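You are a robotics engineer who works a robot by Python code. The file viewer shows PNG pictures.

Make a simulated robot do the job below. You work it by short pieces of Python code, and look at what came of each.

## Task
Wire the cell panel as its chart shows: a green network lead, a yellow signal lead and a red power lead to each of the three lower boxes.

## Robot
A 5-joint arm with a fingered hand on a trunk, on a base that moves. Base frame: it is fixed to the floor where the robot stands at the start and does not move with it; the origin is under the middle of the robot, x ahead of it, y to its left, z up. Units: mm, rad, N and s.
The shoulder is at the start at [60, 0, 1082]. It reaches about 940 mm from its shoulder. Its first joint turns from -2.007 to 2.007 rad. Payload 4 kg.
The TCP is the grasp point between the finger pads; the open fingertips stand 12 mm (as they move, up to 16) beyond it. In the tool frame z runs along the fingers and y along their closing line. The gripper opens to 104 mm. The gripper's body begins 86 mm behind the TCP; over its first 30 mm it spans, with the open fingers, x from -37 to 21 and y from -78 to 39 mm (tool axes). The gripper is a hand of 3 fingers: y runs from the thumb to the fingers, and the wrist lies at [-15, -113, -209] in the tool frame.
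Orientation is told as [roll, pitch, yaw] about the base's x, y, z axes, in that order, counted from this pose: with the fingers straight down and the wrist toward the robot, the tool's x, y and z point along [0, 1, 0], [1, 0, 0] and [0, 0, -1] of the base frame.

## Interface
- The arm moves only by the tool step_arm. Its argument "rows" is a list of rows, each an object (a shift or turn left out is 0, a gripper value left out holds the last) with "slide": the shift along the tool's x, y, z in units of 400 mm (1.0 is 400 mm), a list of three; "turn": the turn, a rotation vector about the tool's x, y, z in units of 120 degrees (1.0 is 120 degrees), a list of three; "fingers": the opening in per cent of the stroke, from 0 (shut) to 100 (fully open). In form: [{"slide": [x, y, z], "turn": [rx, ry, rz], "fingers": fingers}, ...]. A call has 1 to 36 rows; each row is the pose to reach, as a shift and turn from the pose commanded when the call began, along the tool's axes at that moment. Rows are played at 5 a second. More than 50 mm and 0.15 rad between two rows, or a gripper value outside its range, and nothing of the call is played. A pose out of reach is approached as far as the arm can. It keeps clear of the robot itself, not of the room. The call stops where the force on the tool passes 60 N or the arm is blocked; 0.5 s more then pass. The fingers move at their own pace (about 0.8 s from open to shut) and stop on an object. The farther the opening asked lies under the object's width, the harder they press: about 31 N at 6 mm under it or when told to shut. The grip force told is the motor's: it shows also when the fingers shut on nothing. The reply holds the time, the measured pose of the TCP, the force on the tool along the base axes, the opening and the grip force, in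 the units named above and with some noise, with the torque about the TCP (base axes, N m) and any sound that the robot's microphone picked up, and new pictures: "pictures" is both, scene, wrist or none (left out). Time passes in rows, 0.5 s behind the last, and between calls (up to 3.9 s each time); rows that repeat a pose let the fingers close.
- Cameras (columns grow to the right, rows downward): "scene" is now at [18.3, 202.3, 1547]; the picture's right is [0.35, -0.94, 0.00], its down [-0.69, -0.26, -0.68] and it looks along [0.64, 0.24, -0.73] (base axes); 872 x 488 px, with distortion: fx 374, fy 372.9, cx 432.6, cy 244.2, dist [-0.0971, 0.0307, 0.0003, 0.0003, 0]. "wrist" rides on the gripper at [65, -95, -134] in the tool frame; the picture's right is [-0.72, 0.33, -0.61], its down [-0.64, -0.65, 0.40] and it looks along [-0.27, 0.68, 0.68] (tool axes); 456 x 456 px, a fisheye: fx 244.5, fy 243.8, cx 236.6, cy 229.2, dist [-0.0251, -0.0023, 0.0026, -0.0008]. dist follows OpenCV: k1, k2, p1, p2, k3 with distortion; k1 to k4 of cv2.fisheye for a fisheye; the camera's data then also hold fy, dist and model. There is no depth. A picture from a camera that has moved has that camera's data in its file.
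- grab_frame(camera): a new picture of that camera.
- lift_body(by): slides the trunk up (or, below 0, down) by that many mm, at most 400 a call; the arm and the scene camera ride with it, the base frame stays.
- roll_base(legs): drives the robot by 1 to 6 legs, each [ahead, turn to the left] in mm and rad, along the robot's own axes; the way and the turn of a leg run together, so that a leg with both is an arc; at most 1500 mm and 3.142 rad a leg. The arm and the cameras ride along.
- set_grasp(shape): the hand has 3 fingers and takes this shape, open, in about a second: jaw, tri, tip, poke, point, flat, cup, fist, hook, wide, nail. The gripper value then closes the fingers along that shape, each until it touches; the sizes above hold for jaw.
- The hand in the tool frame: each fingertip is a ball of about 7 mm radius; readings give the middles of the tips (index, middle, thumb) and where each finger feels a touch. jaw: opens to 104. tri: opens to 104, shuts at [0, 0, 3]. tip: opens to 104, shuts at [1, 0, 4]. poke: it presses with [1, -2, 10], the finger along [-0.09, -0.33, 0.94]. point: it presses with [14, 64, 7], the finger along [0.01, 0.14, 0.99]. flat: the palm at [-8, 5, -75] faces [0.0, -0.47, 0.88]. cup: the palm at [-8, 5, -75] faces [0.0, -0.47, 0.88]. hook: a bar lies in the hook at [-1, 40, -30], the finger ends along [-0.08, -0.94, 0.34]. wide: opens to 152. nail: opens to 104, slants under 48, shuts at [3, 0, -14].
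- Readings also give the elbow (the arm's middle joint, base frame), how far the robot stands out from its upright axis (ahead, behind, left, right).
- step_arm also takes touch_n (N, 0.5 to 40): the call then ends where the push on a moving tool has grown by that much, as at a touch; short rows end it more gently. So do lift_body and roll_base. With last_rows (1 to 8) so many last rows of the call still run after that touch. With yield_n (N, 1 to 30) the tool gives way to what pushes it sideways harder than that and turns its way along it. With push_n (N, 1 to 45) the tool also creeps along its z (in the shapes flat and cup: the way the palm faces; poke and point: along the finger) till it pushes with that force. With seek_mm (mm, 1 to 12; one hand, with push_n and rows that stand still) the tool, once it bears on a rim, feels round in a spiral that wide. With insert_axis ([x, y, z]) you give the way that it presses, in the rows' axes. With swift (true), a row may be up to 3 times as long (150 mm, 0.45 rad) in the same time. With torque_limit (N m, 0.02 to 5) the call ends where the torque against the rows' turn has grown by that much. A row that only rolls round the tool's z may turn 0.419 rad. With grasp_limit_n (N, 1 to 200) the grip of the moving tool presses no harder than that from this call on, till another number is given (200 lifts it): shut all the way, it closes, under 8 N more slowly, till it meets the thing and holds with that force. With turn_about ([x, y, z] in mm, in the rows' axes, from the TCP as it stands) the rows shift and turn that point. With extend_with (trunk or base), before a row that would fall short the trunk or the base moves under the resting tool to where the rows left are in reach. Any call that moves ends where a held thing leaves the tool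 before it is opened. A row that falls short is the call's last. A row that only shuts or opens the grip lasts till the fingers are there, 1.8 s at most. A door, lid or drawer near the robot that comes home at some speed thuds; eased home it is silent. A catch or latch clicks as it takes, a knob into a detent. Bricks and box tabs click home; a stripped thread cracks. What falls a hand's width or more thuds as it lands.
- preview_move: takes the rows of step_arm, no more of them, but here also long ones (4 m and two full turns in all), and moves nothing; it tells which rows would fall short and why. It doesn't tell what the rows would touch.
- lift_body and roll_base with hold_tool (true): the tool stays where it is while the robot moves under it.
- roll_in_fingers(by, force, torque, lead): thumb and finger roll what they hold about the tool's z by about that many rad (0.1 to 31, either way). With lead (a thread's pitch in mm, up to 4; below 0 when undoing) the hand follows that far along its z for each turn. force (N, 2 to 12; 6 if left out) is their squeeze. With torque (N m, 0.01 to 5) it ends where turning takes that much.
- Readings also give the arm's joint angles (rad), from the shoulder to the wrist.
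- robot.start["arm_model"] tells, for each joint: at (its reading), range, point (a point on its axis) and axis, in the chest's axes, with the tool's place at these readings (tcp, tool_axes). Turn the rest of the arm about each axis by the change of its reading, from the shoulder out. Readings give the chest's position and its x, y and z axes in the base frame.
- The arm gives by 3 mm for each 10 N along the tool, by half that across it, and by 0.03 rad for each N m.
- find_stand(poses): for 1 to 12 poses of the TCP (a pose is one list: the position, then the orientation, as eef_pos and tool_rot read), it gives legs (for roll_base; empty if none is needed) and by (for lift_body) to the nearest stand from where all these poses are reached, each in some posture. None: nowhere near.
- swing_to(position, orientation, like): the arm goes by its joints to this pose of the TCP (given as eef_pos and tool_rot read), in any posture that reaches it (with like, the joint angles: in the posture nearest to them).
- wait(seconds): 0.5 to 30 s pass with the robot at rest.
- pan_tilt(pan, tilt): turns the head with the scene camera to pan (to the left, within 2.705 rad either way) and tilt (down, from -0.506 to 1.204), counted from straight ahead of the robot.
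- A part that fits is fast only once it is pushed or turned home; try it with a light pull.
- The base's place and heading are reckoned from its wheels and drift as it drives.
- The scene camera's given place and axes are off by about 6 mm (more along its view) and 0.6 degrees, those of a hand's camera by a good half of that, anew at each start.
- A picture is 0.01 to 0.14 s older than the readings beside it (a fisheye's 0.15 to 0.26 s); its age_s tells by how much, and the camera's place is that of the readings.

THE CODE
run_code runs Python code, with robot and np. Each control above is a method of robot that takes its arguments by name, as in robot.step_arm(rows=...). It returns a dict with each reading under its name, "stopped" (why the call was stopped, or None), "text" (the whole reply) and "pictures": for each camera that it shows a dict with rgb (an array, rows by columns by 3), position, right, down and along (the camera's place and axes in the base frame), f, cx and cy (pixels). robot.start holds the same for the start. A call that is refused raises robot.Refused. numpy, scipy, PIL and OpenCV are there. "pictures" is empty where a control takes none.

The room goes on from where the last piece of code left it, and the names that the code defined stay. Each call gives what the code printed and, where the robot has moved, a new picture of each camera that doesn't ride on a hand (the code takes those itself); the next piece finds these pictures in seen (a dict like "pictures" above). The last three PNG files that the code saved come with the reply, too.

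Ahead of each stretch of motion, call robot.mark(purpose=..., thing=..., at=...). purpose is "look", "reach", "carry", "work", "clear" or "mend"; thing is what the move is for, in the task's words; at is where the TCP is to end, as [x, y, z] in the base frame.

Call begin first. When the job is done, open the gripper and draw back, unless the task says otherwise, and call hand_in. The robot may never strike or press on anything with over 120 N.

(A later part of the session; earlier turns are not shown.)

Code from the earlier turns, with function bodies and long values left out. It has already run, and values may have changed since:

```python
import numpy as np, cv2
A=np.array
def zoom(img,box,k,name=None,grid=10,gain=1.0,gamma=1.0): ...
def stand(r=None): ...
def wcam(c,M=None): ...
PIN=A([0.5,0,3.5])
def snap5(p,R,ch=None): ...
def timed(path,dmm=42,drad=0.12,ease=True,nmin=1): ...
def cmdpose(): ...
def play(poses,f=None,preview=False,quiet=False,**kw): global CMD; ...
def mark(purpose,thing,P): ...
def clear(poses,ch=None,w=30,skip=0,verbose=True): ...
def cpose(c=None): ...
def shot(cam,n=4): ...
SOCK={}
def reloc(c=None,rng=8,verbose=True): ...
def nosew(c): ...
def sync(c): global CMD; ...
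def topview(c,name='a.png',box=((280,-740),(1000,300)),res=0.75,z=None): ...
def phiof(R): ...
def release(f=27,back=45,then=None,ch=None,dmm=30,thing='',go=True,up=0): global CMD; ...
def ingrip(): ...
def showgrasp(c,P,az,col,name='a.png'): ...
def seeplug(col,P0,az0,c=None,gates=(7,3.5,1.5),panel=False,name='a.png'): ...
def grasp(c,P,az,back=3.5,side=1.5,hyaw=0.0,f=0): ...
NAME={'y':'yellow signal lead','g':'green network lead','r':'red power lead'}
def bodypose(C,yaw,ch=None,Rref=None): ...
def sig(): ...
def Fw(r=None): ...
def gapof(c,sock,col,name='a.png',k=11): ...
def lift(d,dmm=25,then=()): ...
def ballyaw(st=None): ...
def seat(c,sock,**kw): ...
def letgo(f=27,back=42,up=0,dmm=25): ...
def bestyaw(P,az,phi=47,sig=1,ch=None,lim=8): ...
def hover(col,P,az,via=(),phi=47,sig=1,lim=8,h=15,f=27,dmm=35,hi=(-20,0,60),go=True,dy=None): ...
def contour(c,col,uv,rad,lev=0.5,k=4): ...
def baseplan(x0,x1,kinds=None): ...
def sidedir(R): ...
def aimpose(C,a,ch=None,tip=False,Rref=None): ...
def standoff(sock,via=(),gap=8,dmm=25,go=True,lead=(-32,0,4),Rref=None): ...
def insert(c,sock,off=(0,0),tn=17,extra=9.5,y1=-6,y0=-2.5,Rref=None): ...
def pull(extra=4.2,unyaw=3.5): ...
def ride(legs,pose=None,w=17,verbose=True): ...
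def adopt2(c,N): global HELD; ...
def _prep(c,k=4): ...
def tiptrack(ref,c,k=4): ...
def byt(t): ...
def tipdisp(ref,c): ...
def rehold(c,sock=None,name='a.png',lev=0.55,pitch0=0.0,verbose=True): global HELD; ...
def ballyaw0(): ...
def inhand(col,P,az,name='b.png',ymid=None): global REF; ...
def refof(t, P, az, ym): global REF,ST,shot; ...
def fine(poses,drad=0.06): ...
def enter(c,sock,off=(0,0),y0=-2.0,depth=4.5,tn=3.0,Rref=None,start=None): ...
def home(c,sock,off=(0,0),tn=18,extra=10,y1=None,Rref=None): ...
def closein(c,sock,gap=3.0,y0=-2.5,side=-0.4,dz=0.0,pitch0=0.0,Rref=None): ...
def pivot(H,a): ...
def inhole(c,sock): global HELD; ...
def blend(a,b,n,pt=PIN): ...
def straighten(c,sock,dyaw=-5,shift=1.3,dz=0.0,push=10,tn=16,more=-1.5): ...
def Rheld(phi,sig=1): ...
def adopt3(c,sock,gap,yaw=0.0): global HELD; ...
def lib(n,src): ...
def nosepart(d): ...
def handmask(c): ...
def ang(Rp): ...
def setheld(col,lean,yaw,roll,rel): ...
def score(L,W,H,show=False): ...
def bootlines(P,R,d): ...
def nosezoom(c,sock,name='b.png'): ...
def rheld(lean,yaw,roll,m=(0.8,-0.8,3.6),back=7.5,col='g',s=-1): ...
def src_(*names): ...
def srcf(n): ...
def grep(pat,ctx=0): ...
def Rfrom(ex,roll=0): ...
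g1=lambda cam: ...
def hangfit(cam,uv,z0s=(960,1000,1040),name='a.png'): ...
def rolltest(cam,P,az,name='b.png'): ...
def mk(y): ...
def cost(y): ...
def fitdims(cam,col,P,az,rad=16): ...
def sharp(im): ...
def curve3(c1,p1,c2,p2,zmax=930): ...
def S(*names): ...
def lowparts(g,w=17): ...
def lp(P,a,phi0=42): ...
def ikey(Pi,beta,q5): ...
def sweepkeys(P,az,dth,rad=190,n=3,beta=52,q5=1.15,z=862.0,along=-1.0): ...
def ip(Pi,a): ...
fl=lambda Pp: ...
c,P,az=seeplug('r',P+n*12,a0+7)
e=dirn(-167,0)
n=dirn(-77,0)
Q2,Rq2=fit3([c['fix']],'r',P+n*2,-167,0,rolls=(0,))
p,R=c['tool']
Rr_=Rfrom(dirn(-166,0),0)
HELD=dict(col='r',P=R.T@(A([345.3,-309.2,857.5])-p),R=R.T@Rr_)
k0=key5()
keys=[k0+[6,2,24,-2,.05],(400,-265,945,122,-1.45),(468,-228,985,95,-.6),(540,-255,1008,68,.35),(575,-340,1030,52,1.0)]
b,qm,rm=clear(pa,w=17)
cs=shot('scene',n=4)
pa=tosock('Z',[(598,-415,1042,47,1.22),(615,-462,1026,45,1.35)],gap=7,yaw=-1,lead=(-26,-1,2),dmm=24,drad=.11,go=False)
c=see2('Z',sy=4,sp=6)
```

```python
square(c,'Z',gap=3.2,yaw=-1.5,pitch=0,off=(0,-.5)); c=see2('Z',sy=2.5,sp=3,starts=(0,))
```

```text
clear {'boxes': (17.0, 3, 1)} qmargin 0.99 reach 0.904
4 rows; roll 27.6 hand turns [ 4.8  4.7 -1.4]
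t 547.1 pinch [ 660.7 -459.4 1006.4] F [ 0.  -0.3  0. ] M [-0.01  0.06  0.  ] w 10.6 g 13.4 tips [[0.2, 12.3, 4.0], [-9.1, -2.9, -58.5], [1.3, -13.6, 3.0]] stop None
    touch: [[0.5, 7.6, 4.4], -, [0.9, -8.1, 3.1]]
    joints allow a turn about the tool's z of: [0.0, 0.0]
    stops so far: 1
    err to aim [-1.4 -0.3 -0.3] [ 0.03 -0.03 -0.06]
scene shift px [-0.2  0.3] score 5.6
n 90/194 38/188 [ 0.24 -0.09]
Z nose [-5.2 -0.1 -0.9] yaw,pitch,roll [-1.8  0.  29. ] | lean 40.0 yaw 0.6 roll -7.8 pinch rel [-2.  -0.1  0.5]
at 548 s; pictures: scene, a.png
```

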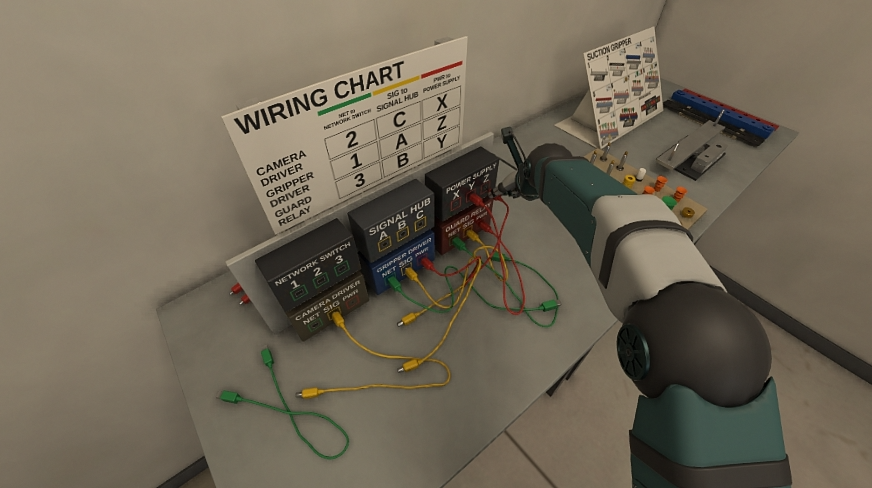

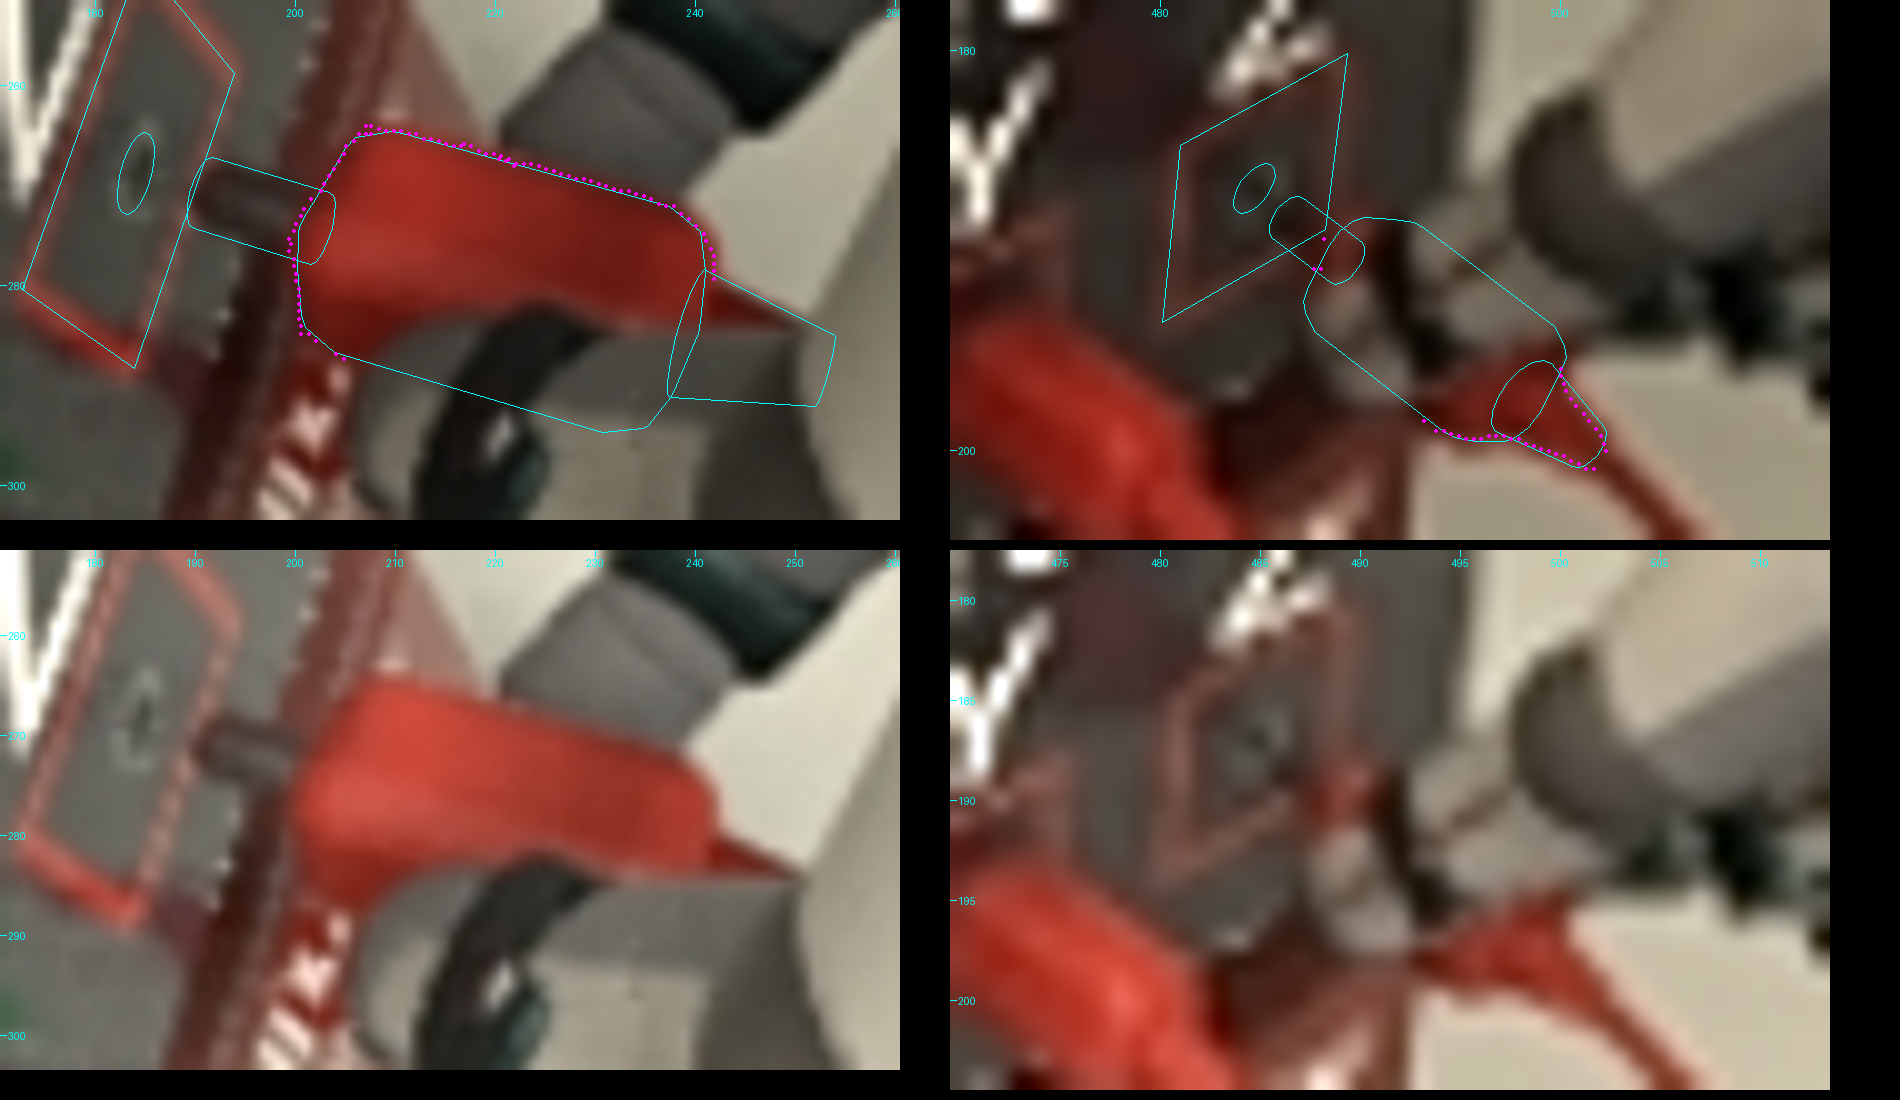

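```python
import glob, re
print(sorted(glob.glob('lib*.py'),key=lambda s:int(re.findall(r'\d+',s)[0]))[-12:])
src={}
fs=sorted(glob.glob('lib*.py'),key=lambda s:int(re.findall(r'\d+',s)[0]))
import ast
for f in fs:
    t=open(f).read()
    try:
        tr=ast.parse(t)
    except Exception as e:
        print(f,e);continue
    for n in tr.body:
        if isinstance(n,ast.FunctionDef):
            src[n.name]=(f,ast.get_source_segment(t,n))
def SS(*names):
    for n in names:
        print('#',src[n][0]);print(src[n][1])
SS('nudge','presshome','see2','square','tosock','letoff','tug','nosestate')
```

```text
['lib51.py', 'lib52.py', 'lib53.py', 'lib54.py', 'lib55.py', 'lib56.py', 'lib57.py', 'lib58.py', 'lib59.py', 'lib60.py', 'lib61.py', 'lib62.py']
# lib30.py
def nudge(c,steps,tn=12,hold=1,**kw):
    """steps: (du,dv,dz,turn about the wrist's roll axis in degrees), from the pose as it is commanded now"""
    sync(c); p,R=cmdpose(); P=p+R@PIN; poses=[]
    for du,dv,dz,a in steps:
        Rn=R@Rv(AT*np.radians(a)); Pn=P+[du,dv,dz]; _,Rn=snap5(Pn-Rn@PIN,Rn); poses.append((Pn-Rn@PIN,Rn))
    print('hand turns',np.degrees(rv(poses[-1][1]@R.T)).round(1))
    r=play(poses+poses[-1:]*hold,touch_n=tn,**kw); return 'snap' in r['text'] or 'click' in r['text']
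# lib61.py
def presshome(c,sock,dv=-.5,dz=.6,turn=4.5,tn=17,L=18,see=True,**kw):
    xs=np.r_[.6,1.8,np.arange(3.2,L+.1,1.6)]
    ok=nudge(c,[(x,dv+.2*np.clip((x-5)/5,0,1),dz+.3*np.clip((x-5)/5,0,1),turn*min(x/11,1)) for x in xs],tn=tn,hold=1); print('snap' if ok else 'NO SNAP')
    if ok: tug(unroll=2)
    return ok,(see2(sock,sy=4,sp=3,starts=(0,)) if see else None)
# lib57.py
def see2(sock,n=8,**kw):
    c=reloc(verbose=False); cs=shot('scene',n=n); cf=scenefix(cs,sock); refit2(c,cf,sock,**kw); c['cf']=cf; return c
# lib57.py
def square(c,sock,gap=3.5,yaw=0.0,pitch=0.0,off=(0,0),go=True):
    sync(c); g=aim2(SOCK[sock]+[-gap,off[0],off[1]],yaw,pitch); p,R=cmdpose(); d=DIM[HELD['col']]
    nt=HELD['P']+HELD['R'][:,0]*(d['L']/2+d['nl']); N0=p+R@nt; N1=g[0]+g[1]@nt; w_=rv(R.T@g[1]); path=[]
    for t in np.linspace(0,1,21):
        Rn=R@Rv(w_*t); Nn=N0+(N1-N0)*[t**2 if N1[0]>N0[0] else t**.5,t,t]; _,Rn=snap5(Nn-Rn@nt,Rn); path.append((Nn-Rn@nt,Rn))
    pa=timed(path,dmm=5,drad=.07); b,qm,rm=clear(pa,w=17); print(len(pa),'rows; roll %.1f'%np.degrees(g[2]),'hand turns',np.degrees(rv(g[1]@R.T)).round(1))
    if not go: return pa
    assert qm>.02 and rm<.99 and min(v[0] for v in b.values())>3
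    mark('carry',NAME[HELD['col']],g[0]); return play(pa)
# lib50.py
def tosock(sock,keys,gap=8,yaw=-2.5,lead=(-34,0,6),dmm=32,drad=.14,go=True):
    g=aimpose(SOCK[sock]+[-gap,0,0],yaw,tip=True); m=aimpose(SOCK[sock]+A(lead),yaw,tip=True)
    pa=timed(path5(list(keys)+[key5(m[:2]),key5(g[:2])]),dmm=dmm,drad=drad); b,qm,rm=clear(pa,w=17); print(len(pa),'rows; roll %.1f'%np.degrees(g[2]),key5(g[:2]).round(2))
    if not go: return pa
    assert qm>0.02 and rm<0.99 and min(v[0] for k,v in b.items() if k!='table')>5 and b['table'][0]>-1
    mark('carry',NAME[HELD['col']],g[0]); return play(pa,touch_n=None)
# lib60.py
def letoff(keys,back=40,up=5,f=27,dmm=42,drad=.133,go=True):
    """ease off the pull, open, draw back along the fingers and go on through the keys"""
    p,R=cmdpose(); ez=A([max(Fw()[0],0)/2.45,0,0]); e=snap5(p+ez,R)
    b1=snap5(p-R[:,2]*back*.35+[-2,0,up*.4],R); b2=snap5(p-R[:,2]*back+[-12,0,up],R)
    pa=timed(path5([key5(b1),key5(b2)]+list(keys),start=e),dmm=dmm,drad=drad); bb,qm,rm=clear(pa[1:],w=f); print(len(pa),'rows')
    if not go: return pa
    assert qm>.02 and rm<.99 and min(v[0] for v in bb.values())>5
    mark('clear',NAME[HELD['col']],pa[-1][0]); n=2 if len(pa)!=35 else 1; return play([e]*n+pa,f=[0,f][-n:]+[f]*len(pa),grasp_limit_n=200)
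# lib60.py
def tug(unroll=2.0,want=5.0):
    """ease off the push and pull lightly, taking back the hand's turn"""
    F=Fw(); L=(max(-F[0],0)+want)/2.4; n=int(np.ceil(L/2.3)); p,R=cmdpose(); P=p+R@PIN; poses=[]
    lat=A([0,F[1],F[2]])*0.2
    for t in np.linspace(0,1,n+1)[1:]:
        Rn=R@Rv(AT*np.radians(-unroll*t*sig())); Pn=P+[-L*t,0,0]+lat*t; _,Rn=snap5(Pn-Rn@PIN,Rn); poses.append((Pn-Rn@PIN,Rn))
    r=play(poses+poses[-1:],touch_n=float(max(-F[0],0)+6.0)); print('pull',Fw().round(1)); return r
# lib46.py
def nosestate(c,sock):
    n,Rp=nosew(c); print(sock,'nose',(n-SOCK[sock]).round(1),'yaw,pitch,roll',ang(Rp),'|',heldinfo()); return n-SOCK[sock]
at 548 s; pictures: none, as the robot has not moved
```

```python
SS('refit2','scenefix','reloc','bothloc','play','timed','clear','path5','key5','pose5','snap5','aim2','aimpose','mark','sync','cmdpose','wpose','stand')
```

```text
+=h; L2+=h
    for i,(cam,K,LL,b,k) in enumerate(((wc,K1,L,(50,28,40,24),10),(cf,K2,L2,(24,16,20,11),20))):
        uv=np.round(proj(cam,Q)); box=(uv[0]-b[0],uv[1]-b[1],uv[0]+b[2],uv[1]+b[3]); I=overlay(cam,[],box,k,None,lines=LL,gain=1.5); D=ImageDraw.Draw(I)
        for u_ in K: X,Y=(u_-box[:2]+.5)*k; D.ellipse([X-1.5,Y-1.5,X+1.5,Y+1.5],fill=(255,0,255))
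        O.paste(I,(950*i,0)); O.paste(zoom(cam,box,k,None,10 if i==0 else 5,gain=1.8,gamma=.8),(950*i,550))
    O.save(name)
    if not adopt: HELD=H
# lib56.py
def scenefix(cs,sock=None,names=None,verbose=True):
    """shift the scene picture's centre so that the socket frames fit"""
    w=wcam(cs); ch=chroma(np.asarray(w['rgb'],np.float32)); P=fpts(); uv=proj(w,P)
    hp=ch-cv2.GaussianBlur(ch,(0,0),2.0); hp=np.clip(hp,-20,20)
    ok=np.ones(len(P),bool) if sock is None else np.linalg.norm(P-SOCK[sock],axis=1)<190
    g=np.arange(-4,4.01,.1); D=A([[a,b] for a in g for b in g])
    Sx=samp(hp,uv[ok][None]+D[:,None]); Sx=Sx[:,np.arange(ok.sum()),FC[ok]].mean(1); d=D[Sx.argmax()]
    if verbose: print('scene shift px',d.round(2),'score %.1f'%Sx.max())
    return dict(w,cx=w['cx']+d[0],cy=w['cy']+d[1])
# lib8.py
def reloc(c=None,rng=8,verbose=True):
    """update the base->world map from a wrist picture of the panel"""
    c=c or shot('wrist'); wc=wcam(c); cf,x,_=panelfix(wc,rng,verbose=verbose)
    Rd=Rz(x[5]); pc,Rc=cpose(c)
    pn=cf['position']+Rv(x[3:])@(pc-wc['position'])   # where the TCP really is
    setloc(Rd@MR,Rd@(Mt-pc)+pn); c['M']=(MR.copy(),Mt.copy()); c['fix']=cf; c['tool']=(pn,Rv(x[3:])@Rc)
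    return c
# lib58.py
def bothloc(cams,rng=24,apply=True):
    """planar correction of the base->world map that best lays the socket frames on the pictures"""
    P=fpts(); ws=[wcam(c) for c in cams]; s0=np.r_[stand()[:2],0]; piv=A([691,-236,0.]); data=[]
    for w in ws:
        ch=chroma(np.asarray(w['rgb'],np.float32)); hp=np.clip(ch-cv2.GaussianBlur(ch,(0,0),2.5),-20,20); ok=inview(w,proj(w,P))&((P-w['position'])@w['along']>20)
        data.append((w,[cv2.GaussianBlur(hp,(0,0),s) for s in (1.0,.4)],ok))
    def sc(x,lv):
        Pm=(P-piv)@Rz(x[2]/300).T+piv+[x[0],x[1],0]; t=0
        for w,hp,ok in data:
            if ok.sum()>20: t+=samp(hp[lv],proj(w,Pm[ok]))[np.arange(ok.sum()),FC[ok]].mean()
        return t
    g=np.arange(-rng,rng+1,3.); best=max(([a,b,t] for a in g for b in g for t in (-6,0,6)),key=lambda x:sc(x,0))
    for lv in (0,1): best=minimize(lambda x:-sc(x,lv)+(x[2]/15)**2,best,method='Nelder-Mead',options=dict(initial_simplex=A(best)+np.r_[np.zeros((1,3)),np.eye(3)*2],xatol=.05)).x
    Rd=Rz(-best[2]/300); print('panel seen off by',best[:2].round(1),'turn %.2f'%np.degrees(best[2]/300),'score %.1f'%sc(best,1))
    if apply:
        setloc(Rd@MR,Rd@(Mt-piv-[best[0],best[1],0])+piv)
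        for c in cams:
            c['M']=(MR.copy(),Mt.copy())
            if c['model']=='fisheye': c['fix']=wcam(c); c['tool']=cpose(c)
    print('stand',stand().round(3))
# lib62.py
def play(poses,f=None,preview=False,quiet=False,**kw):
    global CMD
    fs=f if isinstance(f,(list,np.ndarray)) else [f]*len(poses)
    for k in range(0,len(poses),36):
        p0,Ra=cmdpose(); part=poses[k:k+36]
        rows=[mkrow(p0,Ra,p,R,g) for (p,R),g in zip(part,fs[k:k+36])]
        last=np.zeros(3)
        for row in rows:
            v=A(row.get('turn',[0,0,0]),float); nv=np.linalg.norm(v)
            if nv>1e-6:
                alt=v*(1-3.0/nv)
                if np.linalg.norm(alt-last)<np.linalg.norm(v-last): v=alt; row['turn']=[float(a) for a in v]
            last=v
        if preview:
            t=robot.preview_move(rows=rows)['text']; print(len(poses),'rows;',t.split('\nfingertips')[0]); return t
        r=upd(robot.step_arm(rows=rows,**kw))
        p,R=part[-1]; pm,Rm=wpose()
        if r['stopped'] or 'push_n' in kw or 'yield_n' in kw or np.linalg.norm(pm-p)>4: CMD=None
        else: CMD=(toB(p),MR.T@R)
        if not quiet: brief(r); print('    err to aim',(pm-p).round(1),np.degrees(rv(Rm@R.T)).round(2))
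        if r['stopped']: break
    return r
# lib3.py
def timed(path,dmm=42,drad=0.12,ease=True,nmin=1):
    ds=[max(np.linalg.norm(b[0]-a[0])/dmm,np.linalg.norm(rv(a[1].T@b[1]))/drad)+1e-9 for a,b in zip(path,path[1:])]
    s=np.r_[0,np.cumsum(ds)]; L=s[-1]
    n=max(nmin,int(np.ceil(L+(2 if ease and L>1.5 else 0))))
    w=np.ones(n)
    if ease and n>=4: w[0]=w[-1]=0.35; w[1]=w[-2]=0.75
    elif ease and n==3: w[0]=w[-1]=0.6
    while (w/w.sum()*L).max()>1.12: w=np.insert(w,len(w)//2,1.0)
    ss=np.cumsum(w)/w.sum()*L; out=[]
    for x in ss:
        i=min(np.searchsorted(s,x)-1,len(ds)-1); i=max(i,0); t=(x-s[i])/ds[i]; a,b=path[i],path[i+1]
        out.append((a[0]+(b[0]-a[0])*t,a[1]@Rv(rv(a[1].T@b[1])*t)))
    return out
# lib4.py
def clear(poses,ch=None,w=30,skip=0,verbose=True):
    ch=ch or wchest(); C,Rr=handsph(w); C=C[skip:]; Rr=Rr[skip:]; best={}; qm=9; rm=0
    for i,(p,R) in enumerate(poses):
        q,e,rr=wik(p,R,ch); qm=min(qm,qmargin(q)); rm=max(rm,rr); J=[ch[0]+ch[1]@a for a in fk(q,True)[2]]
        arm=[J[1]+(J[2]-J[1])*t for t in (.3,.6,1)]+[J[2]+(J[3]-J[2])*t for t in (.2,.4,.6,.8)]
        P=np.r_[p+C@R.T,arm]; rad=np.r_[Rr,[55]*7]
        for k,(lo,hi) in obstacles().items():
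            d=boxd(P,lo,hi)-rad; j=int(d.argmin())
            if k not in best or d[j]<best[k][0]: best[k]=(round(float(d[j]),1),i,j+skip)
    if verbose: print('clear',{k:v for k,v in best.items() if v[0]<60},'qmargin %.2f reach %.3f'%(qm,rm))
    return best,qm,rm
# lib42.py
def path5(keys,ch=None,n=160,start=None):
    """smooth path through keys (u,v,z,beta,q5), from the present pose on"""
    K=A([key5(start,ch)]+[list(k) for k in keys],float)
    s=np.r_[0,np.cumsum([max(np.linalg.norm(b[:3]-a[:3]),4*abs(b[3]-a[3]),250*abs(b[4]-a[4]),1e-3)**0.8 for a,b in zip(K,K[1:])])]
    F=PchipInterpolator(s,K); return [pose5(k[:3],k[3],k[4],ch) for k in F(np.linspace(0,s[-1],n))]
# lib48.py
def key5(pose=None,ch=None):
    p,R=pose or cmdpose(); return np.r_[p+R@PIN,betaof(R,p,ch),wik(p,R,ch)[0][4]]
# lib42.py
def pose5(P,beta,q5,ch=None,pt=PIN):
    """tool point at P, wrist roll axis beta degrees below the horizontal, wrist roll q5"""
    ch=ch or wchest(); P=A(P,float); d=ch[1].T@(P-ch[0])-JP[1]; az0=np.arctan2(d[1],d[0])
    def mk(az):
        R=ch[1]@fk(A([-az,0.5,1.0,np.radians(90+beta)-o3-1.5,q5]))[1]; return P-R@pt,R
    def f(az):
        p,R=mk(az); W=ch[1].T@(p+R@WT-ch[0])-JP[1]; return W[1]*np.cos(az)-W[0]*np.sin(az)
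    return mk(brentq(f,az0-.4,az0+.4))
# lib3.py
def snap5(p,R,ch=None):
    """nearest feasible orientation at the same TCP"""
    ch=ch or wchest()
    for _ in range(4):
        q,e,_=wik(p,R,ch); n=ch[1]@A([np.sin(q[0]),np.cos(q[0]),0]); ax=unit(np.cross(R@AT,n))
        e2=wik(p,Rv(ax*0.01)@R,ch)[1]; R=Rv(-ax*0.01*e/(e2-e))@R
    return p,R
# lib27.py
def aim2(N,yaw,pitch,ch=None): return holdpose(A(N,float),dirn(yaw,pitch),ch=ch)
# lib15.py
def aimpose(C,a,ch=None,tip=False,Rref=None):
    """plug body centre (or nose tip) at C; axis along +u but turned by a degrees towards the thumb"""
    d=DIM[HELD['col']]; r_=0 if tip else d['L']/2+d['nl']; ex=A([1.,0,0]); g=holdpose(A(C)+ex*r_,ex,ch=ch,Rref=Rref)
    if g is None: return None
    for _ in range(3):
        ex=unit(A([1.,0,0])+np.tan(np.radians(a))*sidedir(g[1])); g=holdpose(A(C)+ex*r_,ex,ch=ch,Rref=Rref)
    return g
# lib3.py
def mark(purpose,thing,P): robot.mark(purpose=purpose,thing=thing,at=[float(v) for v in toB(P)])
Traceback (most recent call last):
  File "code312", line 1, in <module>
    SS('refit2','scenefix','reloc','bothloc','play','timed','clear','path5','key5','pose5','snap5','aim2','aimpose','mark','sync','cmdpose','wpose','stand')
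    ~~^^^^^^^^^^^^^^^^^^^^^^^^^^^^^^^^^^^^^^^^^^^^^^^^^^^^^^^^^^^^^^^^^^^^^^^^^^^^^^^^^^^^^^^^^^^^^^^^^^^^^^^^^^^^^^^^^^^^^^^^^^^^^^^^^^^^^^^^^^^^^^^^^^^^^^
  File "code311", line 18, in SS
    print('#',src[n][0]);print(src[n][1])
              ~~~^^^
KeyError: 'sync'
at 548 s; pictures: none, as the robot has not moved
```

```python
SS('flatpose','lp','hover','seeplug','fitlying','fit3','descend','shut','turnflat','fakeheld','setheld','heldinfo','padmid','refitr','ikey','sweepkeys','levelaz','slidefor','drive','simlegs','legs2','ride','baseclear')
```

```text
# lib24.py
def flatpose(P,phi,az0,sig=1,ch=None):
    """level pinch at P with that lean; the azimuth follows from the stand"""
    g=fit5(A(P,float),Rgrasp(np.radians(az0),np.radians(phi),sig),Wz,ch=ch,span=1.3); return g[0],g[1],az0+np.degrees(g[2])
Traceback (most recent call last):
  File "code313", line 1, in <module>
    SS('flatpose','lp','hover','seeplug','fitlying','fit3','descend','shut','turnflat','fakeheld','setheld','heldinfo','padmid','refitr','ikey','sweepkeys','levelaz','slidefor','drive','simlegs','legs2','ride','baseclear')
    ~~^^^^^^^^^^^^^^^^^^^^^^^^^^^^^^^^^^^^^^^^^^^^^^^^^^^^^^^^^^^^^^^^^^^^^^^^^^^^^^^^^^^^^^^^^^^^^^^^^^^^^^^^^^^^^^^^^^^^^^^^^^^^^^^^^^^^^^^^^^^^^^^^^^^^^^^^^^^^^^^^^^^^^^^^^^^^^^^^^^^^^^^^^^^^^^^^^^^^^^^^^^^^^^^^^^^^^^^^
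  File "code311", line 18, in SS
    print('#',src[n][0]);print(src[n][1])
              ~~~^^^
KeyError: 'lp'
at 548 s; pictures: none, as the robot has not moved
```

```python
import inspect
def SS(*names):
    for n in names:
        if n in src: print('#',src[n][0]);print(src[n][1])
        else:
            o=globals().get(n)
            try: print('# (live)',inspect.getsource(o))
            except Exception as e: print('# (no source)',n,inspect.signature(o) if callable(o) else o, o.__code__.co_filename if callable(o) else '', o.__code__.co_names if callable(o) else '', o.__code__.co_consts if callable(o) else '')
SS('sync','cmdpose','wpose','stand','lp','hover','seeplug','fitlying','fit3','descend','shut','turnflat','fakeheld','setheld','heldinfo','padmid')
```

```text
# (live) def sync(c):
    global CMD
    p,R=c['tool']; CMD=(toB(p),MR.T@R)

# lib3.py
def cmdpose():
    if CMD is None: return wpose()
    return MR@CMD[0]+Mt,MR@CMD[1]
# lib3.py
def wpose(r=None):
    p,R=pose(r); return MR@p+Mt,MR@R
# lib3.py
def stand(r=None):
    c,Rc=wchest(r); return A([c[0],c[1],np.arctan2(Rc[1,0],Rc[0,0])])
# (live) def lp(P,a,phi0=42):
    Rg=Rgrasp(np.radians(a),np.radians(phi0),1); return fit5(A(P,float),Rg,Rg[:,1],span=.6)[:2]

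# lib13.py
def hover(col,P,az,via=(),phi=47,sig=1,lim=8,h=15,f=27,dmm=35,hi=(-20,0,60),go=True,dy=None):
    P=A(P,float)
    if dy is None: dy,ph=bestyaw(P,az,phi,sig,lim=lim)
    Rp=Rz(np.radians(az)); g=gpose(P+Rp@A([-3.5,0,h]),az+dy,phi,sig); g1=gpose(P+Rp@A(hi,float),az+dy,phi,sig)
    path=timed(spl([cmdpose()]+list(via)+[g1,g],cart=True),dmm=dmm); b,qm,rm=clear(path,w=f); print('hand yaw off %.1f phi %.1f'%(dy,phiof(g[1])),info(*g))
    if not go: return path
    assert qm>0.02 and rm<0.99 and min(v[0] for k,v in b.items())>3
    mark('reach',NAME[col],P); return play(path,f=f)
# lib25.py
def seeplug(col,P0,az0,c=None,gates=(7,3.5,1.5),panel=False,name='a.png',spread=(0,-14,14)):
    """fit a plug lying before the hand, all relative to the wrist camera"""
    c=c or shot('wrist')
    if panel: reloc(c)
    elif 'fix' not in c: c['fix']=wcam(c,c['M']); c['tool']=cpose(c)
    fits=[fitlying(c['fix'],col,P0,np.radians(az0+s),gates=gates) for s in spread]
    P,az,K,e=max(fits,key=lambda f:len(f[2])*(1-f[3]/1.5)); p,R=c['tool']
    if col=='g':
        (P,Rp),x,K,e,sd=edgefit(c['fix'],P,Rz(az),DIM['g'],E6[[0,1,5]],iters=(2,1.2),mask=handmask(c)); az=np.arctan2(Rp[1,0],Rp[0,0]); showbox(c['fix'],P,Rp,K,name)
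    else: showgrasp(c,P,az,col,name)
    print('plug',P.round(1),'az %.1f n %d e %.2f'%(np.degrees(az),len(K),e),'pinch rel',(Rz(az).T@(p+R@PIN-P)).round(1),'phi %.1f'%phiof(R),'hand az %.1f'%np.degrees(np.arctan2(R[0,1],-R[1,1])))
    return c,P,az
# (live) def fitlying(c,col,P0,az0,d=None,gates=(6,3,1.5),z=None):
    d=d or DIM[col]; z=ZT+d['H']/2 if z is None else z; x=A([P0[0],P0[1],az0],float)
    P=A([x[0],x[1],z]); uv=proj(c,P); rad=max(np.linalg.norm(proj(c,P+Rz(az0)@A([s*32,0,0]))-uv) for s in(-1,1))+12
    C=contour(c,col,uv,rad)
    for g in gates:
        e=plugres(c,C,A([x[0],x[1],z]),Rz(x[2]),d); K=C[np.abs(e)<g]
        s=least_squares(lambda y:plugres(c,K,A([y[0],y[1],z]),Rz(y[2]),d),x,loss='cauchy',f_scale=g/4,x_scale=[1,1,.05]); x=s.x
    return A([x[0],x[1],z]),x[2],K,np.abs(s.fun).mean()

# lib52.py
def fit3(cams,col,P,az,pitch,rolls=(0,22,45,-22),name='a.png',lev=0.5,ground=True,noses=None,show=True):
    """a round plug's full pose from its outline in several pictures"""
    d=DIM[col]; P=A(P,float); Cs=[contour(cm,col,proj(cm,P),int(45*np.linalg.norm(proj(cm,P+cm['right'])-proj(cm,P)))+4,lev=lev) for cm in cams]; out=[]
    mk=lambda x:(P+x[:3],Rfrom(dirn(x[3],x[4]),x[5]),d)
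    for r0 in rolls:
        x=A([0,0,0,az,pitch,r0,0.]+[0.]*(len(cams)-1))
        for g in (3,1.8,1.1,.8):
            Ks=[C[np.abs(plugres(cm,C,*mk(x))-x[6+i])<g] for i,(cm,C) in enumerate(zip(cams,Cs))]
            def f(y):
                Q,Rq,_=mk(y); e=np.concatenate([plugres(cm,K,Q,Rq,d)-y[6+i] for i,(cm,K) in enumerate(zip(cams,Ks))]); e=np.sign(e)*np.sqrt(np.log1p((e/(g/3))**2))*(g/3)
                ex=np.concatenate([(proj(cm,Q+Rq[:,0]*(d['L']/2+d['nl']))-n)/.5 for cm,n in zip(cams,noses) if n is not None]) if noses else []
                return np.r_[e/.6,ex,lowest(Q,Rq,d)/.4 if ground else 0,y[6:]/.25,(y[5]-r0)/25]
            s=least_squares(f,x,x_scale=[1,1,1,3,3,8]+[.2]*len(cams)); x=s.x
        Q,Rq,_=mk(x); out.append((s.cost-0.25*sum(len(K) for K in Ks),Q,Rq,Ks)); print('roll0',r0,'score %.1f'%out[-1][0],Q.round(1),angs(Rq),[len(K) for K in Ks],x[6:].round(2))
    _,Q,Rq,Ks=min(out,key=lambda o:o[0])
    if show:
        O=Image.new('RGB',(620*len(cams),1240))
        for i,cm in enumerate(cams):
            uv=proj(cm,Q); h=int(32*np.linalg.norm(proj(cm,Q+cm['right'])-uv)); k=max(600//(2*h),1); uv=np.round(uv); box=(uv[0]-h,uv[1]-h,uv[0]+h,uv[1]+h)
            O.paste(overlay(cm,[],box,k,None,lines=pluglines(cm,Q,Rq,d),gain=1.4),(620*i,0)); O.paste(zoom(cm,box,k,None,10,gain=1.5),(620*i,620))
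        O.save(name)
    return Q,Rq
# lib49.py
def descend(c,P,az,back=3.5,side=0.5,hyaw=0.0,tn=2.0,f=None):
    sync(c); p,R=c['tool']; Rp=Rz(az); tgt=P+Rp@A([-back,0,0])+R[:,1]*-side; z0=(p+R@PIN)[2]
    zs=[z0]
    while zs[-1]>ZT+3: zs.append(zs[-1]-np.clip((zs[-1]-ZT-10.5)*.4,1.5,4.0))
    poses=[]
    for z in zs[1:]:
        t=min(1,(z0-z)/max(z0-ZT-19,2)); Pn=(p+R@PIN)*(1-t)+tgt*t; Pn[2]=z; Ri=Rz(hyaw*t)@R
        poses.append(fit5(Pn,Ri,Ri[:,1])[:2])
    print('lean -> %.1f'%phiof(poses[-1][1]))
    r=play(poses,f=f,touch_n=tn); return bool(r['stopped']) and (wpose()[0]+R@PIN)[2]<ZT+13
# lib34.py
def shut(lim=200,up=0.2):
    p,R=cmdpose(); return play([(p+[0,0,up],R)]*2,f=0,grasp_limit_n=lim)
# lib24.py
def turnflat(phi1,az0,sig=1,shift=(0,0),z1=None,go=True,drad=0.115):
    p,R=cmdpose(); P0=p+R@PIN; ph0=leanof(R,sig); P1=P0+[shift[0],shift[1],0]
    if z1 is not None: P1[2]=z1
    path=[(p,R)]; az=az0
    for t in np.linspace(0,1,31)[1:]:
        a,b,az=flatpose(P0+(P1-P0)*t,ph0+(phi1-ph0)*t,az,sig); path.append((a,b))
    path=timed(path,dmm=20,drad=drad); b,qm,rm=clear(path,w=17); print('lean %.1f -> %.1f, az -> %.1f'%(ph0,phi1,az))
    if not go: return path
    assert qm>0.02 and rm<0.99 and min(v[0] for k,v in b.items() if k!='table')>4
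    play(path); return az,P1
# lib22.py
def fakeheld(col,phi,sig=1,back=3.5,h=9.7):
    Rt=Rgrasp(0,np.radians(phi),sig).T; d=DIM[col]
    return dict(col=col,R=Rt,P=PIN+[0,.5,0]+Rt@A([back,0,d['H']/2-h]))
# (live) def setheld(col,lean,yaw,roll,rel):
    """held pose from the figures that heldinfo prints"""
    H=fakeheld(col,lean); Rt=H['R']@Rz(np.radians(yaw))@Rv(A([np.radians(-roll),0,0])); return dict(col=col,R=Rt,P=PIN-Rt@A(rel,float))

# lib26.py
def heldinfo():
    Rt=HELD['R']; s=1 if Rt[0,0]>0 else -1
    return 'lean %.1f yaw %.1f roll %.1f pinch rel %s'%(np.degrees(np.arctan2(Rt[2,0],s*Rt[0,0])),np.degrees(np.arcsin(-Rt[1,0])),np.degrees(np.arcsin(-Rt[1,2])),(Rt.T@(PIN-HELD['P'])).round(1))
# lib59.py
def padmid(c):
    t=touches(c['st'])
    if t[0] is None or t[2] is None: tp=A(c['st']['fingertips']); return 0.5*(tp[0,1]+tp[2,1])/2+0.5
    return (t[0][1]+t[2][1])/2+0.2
at 548 s; pictures: none, as the robot has not moved
```

```python
c=see2('Z',sy=2.5,sp=3,starts=(0,)); print(stand(),Fw())
```

```text
scene shift px [-0.1  0.2] score 5.6
n 88/190 39/191 [ 0.27 -0.08]
Z nose [-5.1 -0.2 -1.1] yaw,pitch,roll [-1.7  0.3 28.1] | lean 39.7 yaw 0.8 roll -7.0 pinch rel [-2.2  0.2  0.8]
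[15.837 22.459 -1.594] [ 0.022 -0.282  0.   ]
at 548 s; pictures: a.png
```

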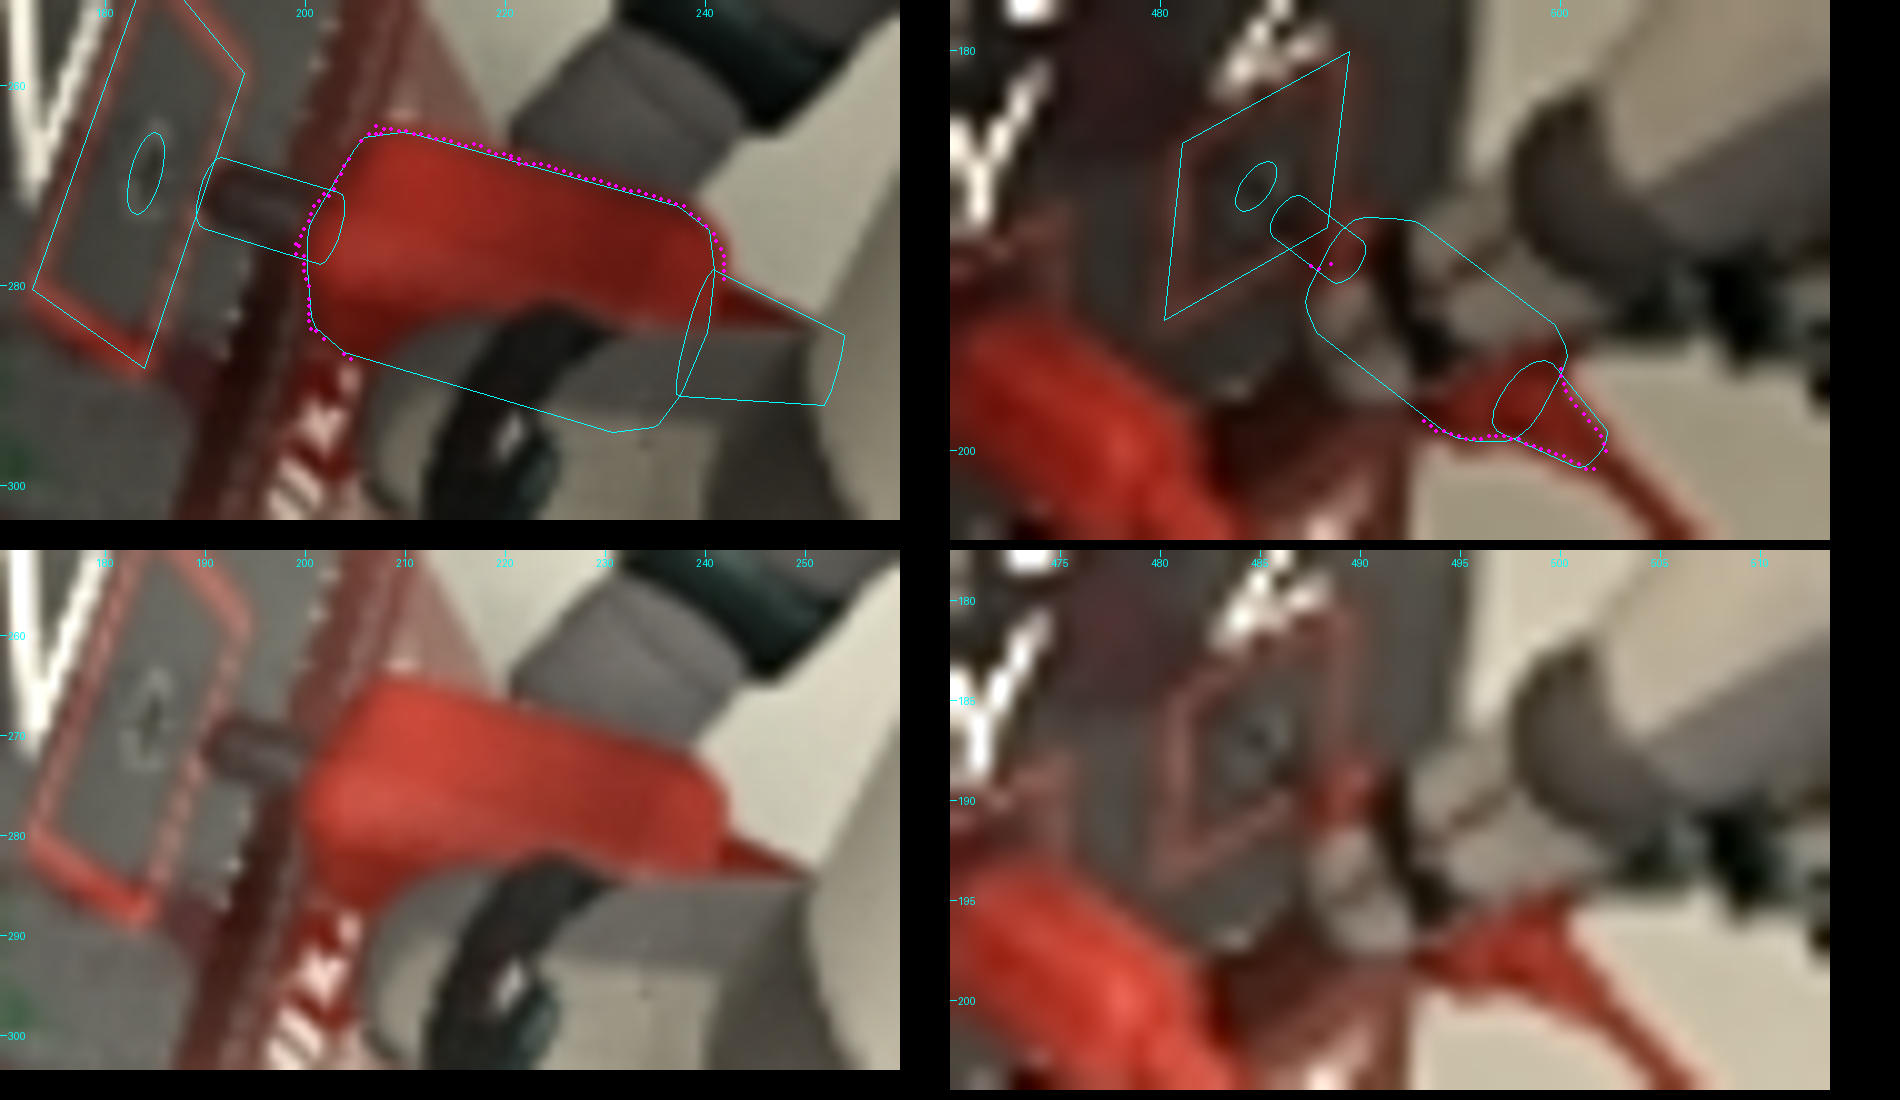

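```python
mark('work',NAME['r'],cmdpose()[0]+[12,0,0])
nudge(c,[(1.2,.05,.35,0),(2.6,.1,.7,0),(3.6,.1,.7,0)],tn=4,hold=0)
c=see2('Z',sy=2.5,sp=3,starts=(0,)); print(Fw())
```

```text
hand turns [ 0. -0.  0.]
t 548.9 pinch [ 662.5 -460.2 1006.8] F [-0.2  0.6 -0.6] M [-0.04  0.01 -0.01] w 10.6 g 14.3 tips [[0.2, 12.3, 4.0], [-9.1, -2.9, -58.5], [1.3, -13.6, 3.0]] stop None
    touch: [[0.6, 7.7, 4.6], -, [1.1, -7.4, 3.0]]
    joints allow a turn about the tool's z of: [0.0, 0.0]
    stops so far: 1
    err to aim [-1.4 -1.2 -0.4] [ 0.08 -0.14 -0.11]
scene shift px [0.1 0.1] score 5.6
n 92/183 41/178 [ 0.24 -0.08]
Z nose [-1.7 -1.  -0.7] yaw,pitch,roll [-2.   0.8 24.6] | lean 39.2 yaw 0.6 roll -3.4 pinch rel [-2.6  0.3  1.2]
[-0.186  0.552 -0.6  ]
at 550 s; pictures: scene, a.png
```

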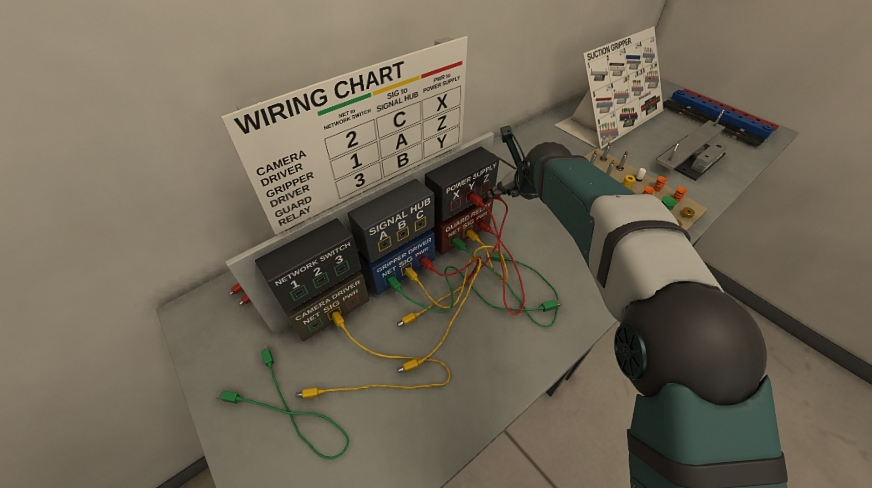

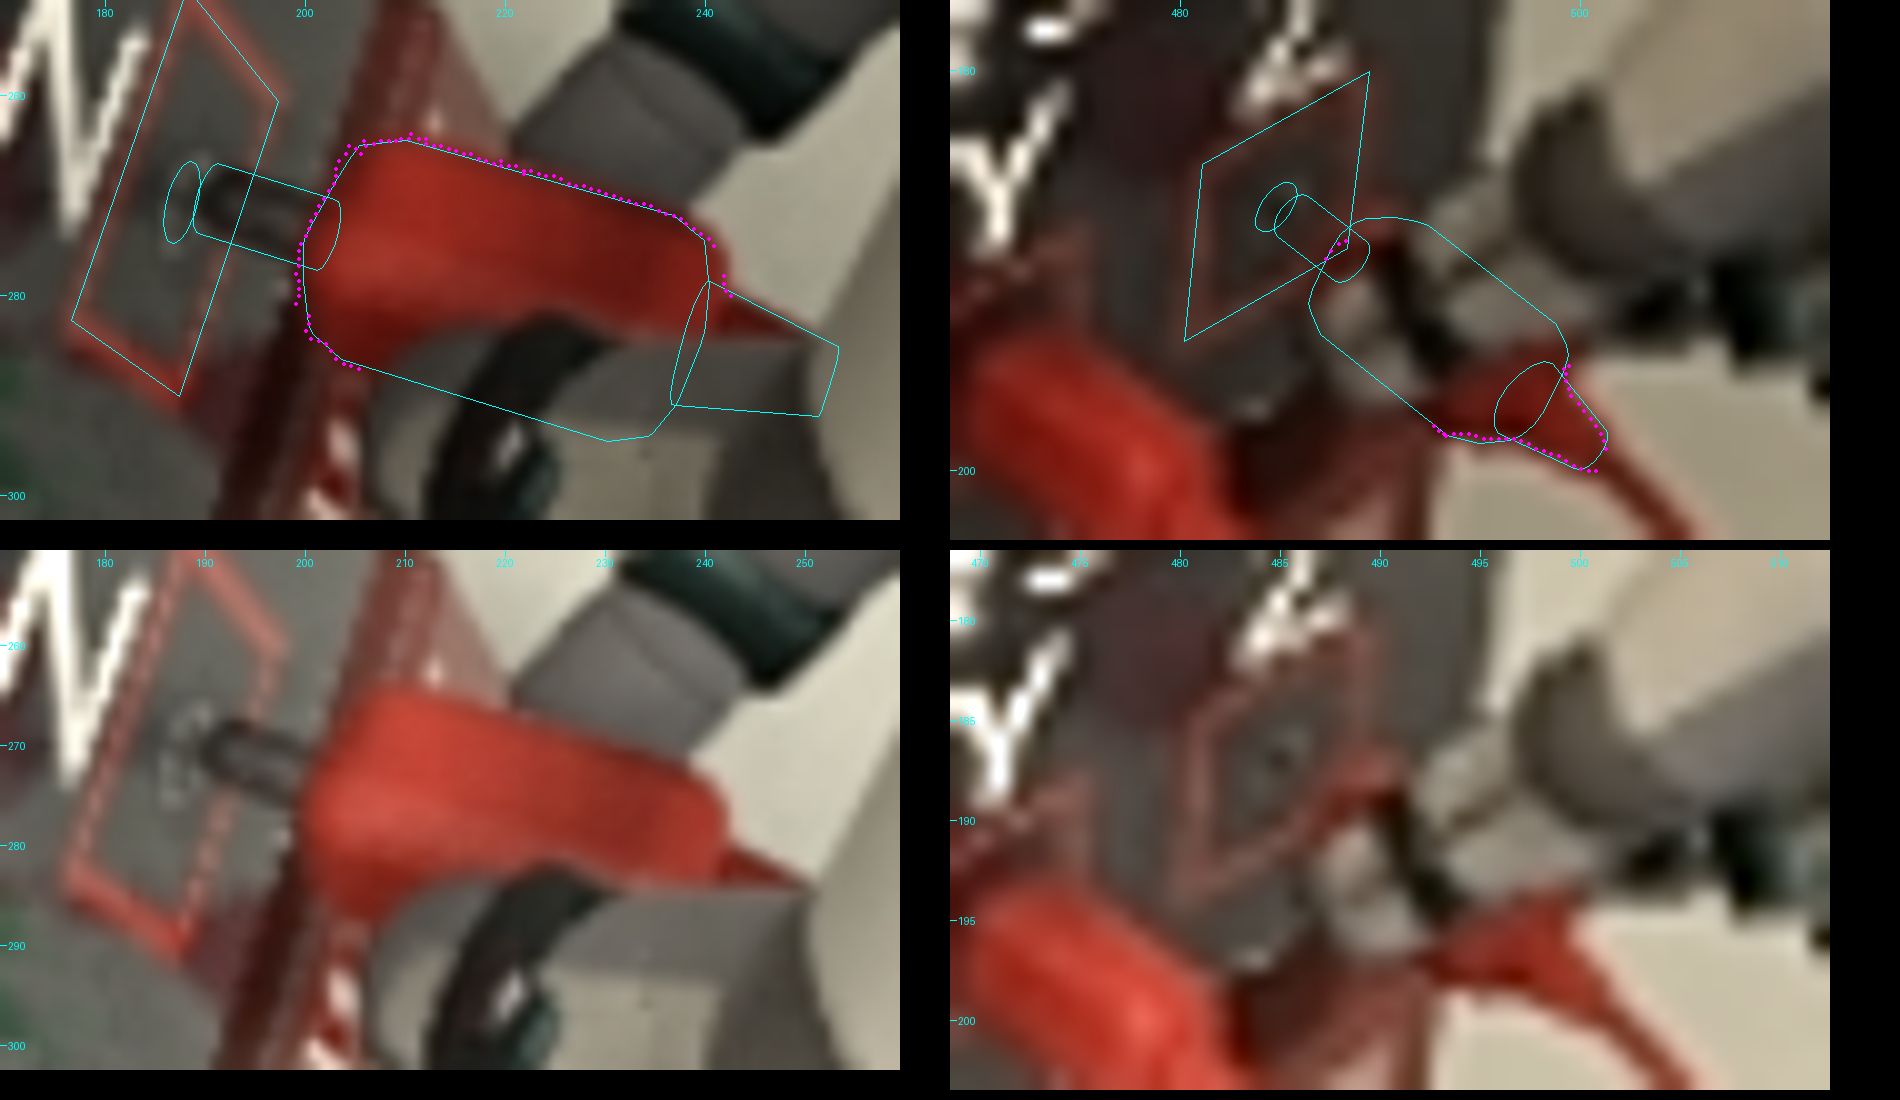

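```python
nudge(c,[(.3,.85,.35,0)]+[(x,.9,.35,0) for x in np.arange(1.1,7.6,.8)],tn=4,hold=0)
c=see2('Z',sy=2.5,sp=3,starts=(0,)); print(Fw())
```

```text
hand turns [ 0.1 -0.1  0.1]
t 552.0 pinch [ 667.5 -459.1 1005.6] F [ 0.4 -0.8 -1.2] M [-0.02  0.06 -0.05] w 9.9 g 27.9 tips [[0.5, 12.1, 4.0], [-9.1, -2.9, -58.5], [0.0, -11.9, 2.9]] stop stopped in row 8: the force on the tool changed by as much as was asked; the commanded pose now lies on the row's line, as far along as the tool got
    touch: [[0.5, 8.3, 3.9], -, [0.2, -8.2, 2.4]]
    joints allow a turn about the tool's z of: [0.0, 0.0]
    stops so far: 1
    stopped in row 8: the force on the tool changed by as much as was asked; the commanded pose now lies on the row's line, as far along as the tool got
    err to aim [-3.3 -0.3 -1.8] [ 0.04 -0.08 -0.16]
scene shift px [0.1 0.4] score 5.7
n 89/220 43/217 [ 0.26 -0.06]
Z nose [ 1.4 -0.2 -0.4] yaw,pitch,roll [-0.3  1.4 22.8] | lean 39.3 yaw 2.3 roll -1.5 pinch rel [-1.4  0.4  0.9]
[ 0.35  -0.823 -1.2  ]
at 552 s; pictures: scene, a.png
```

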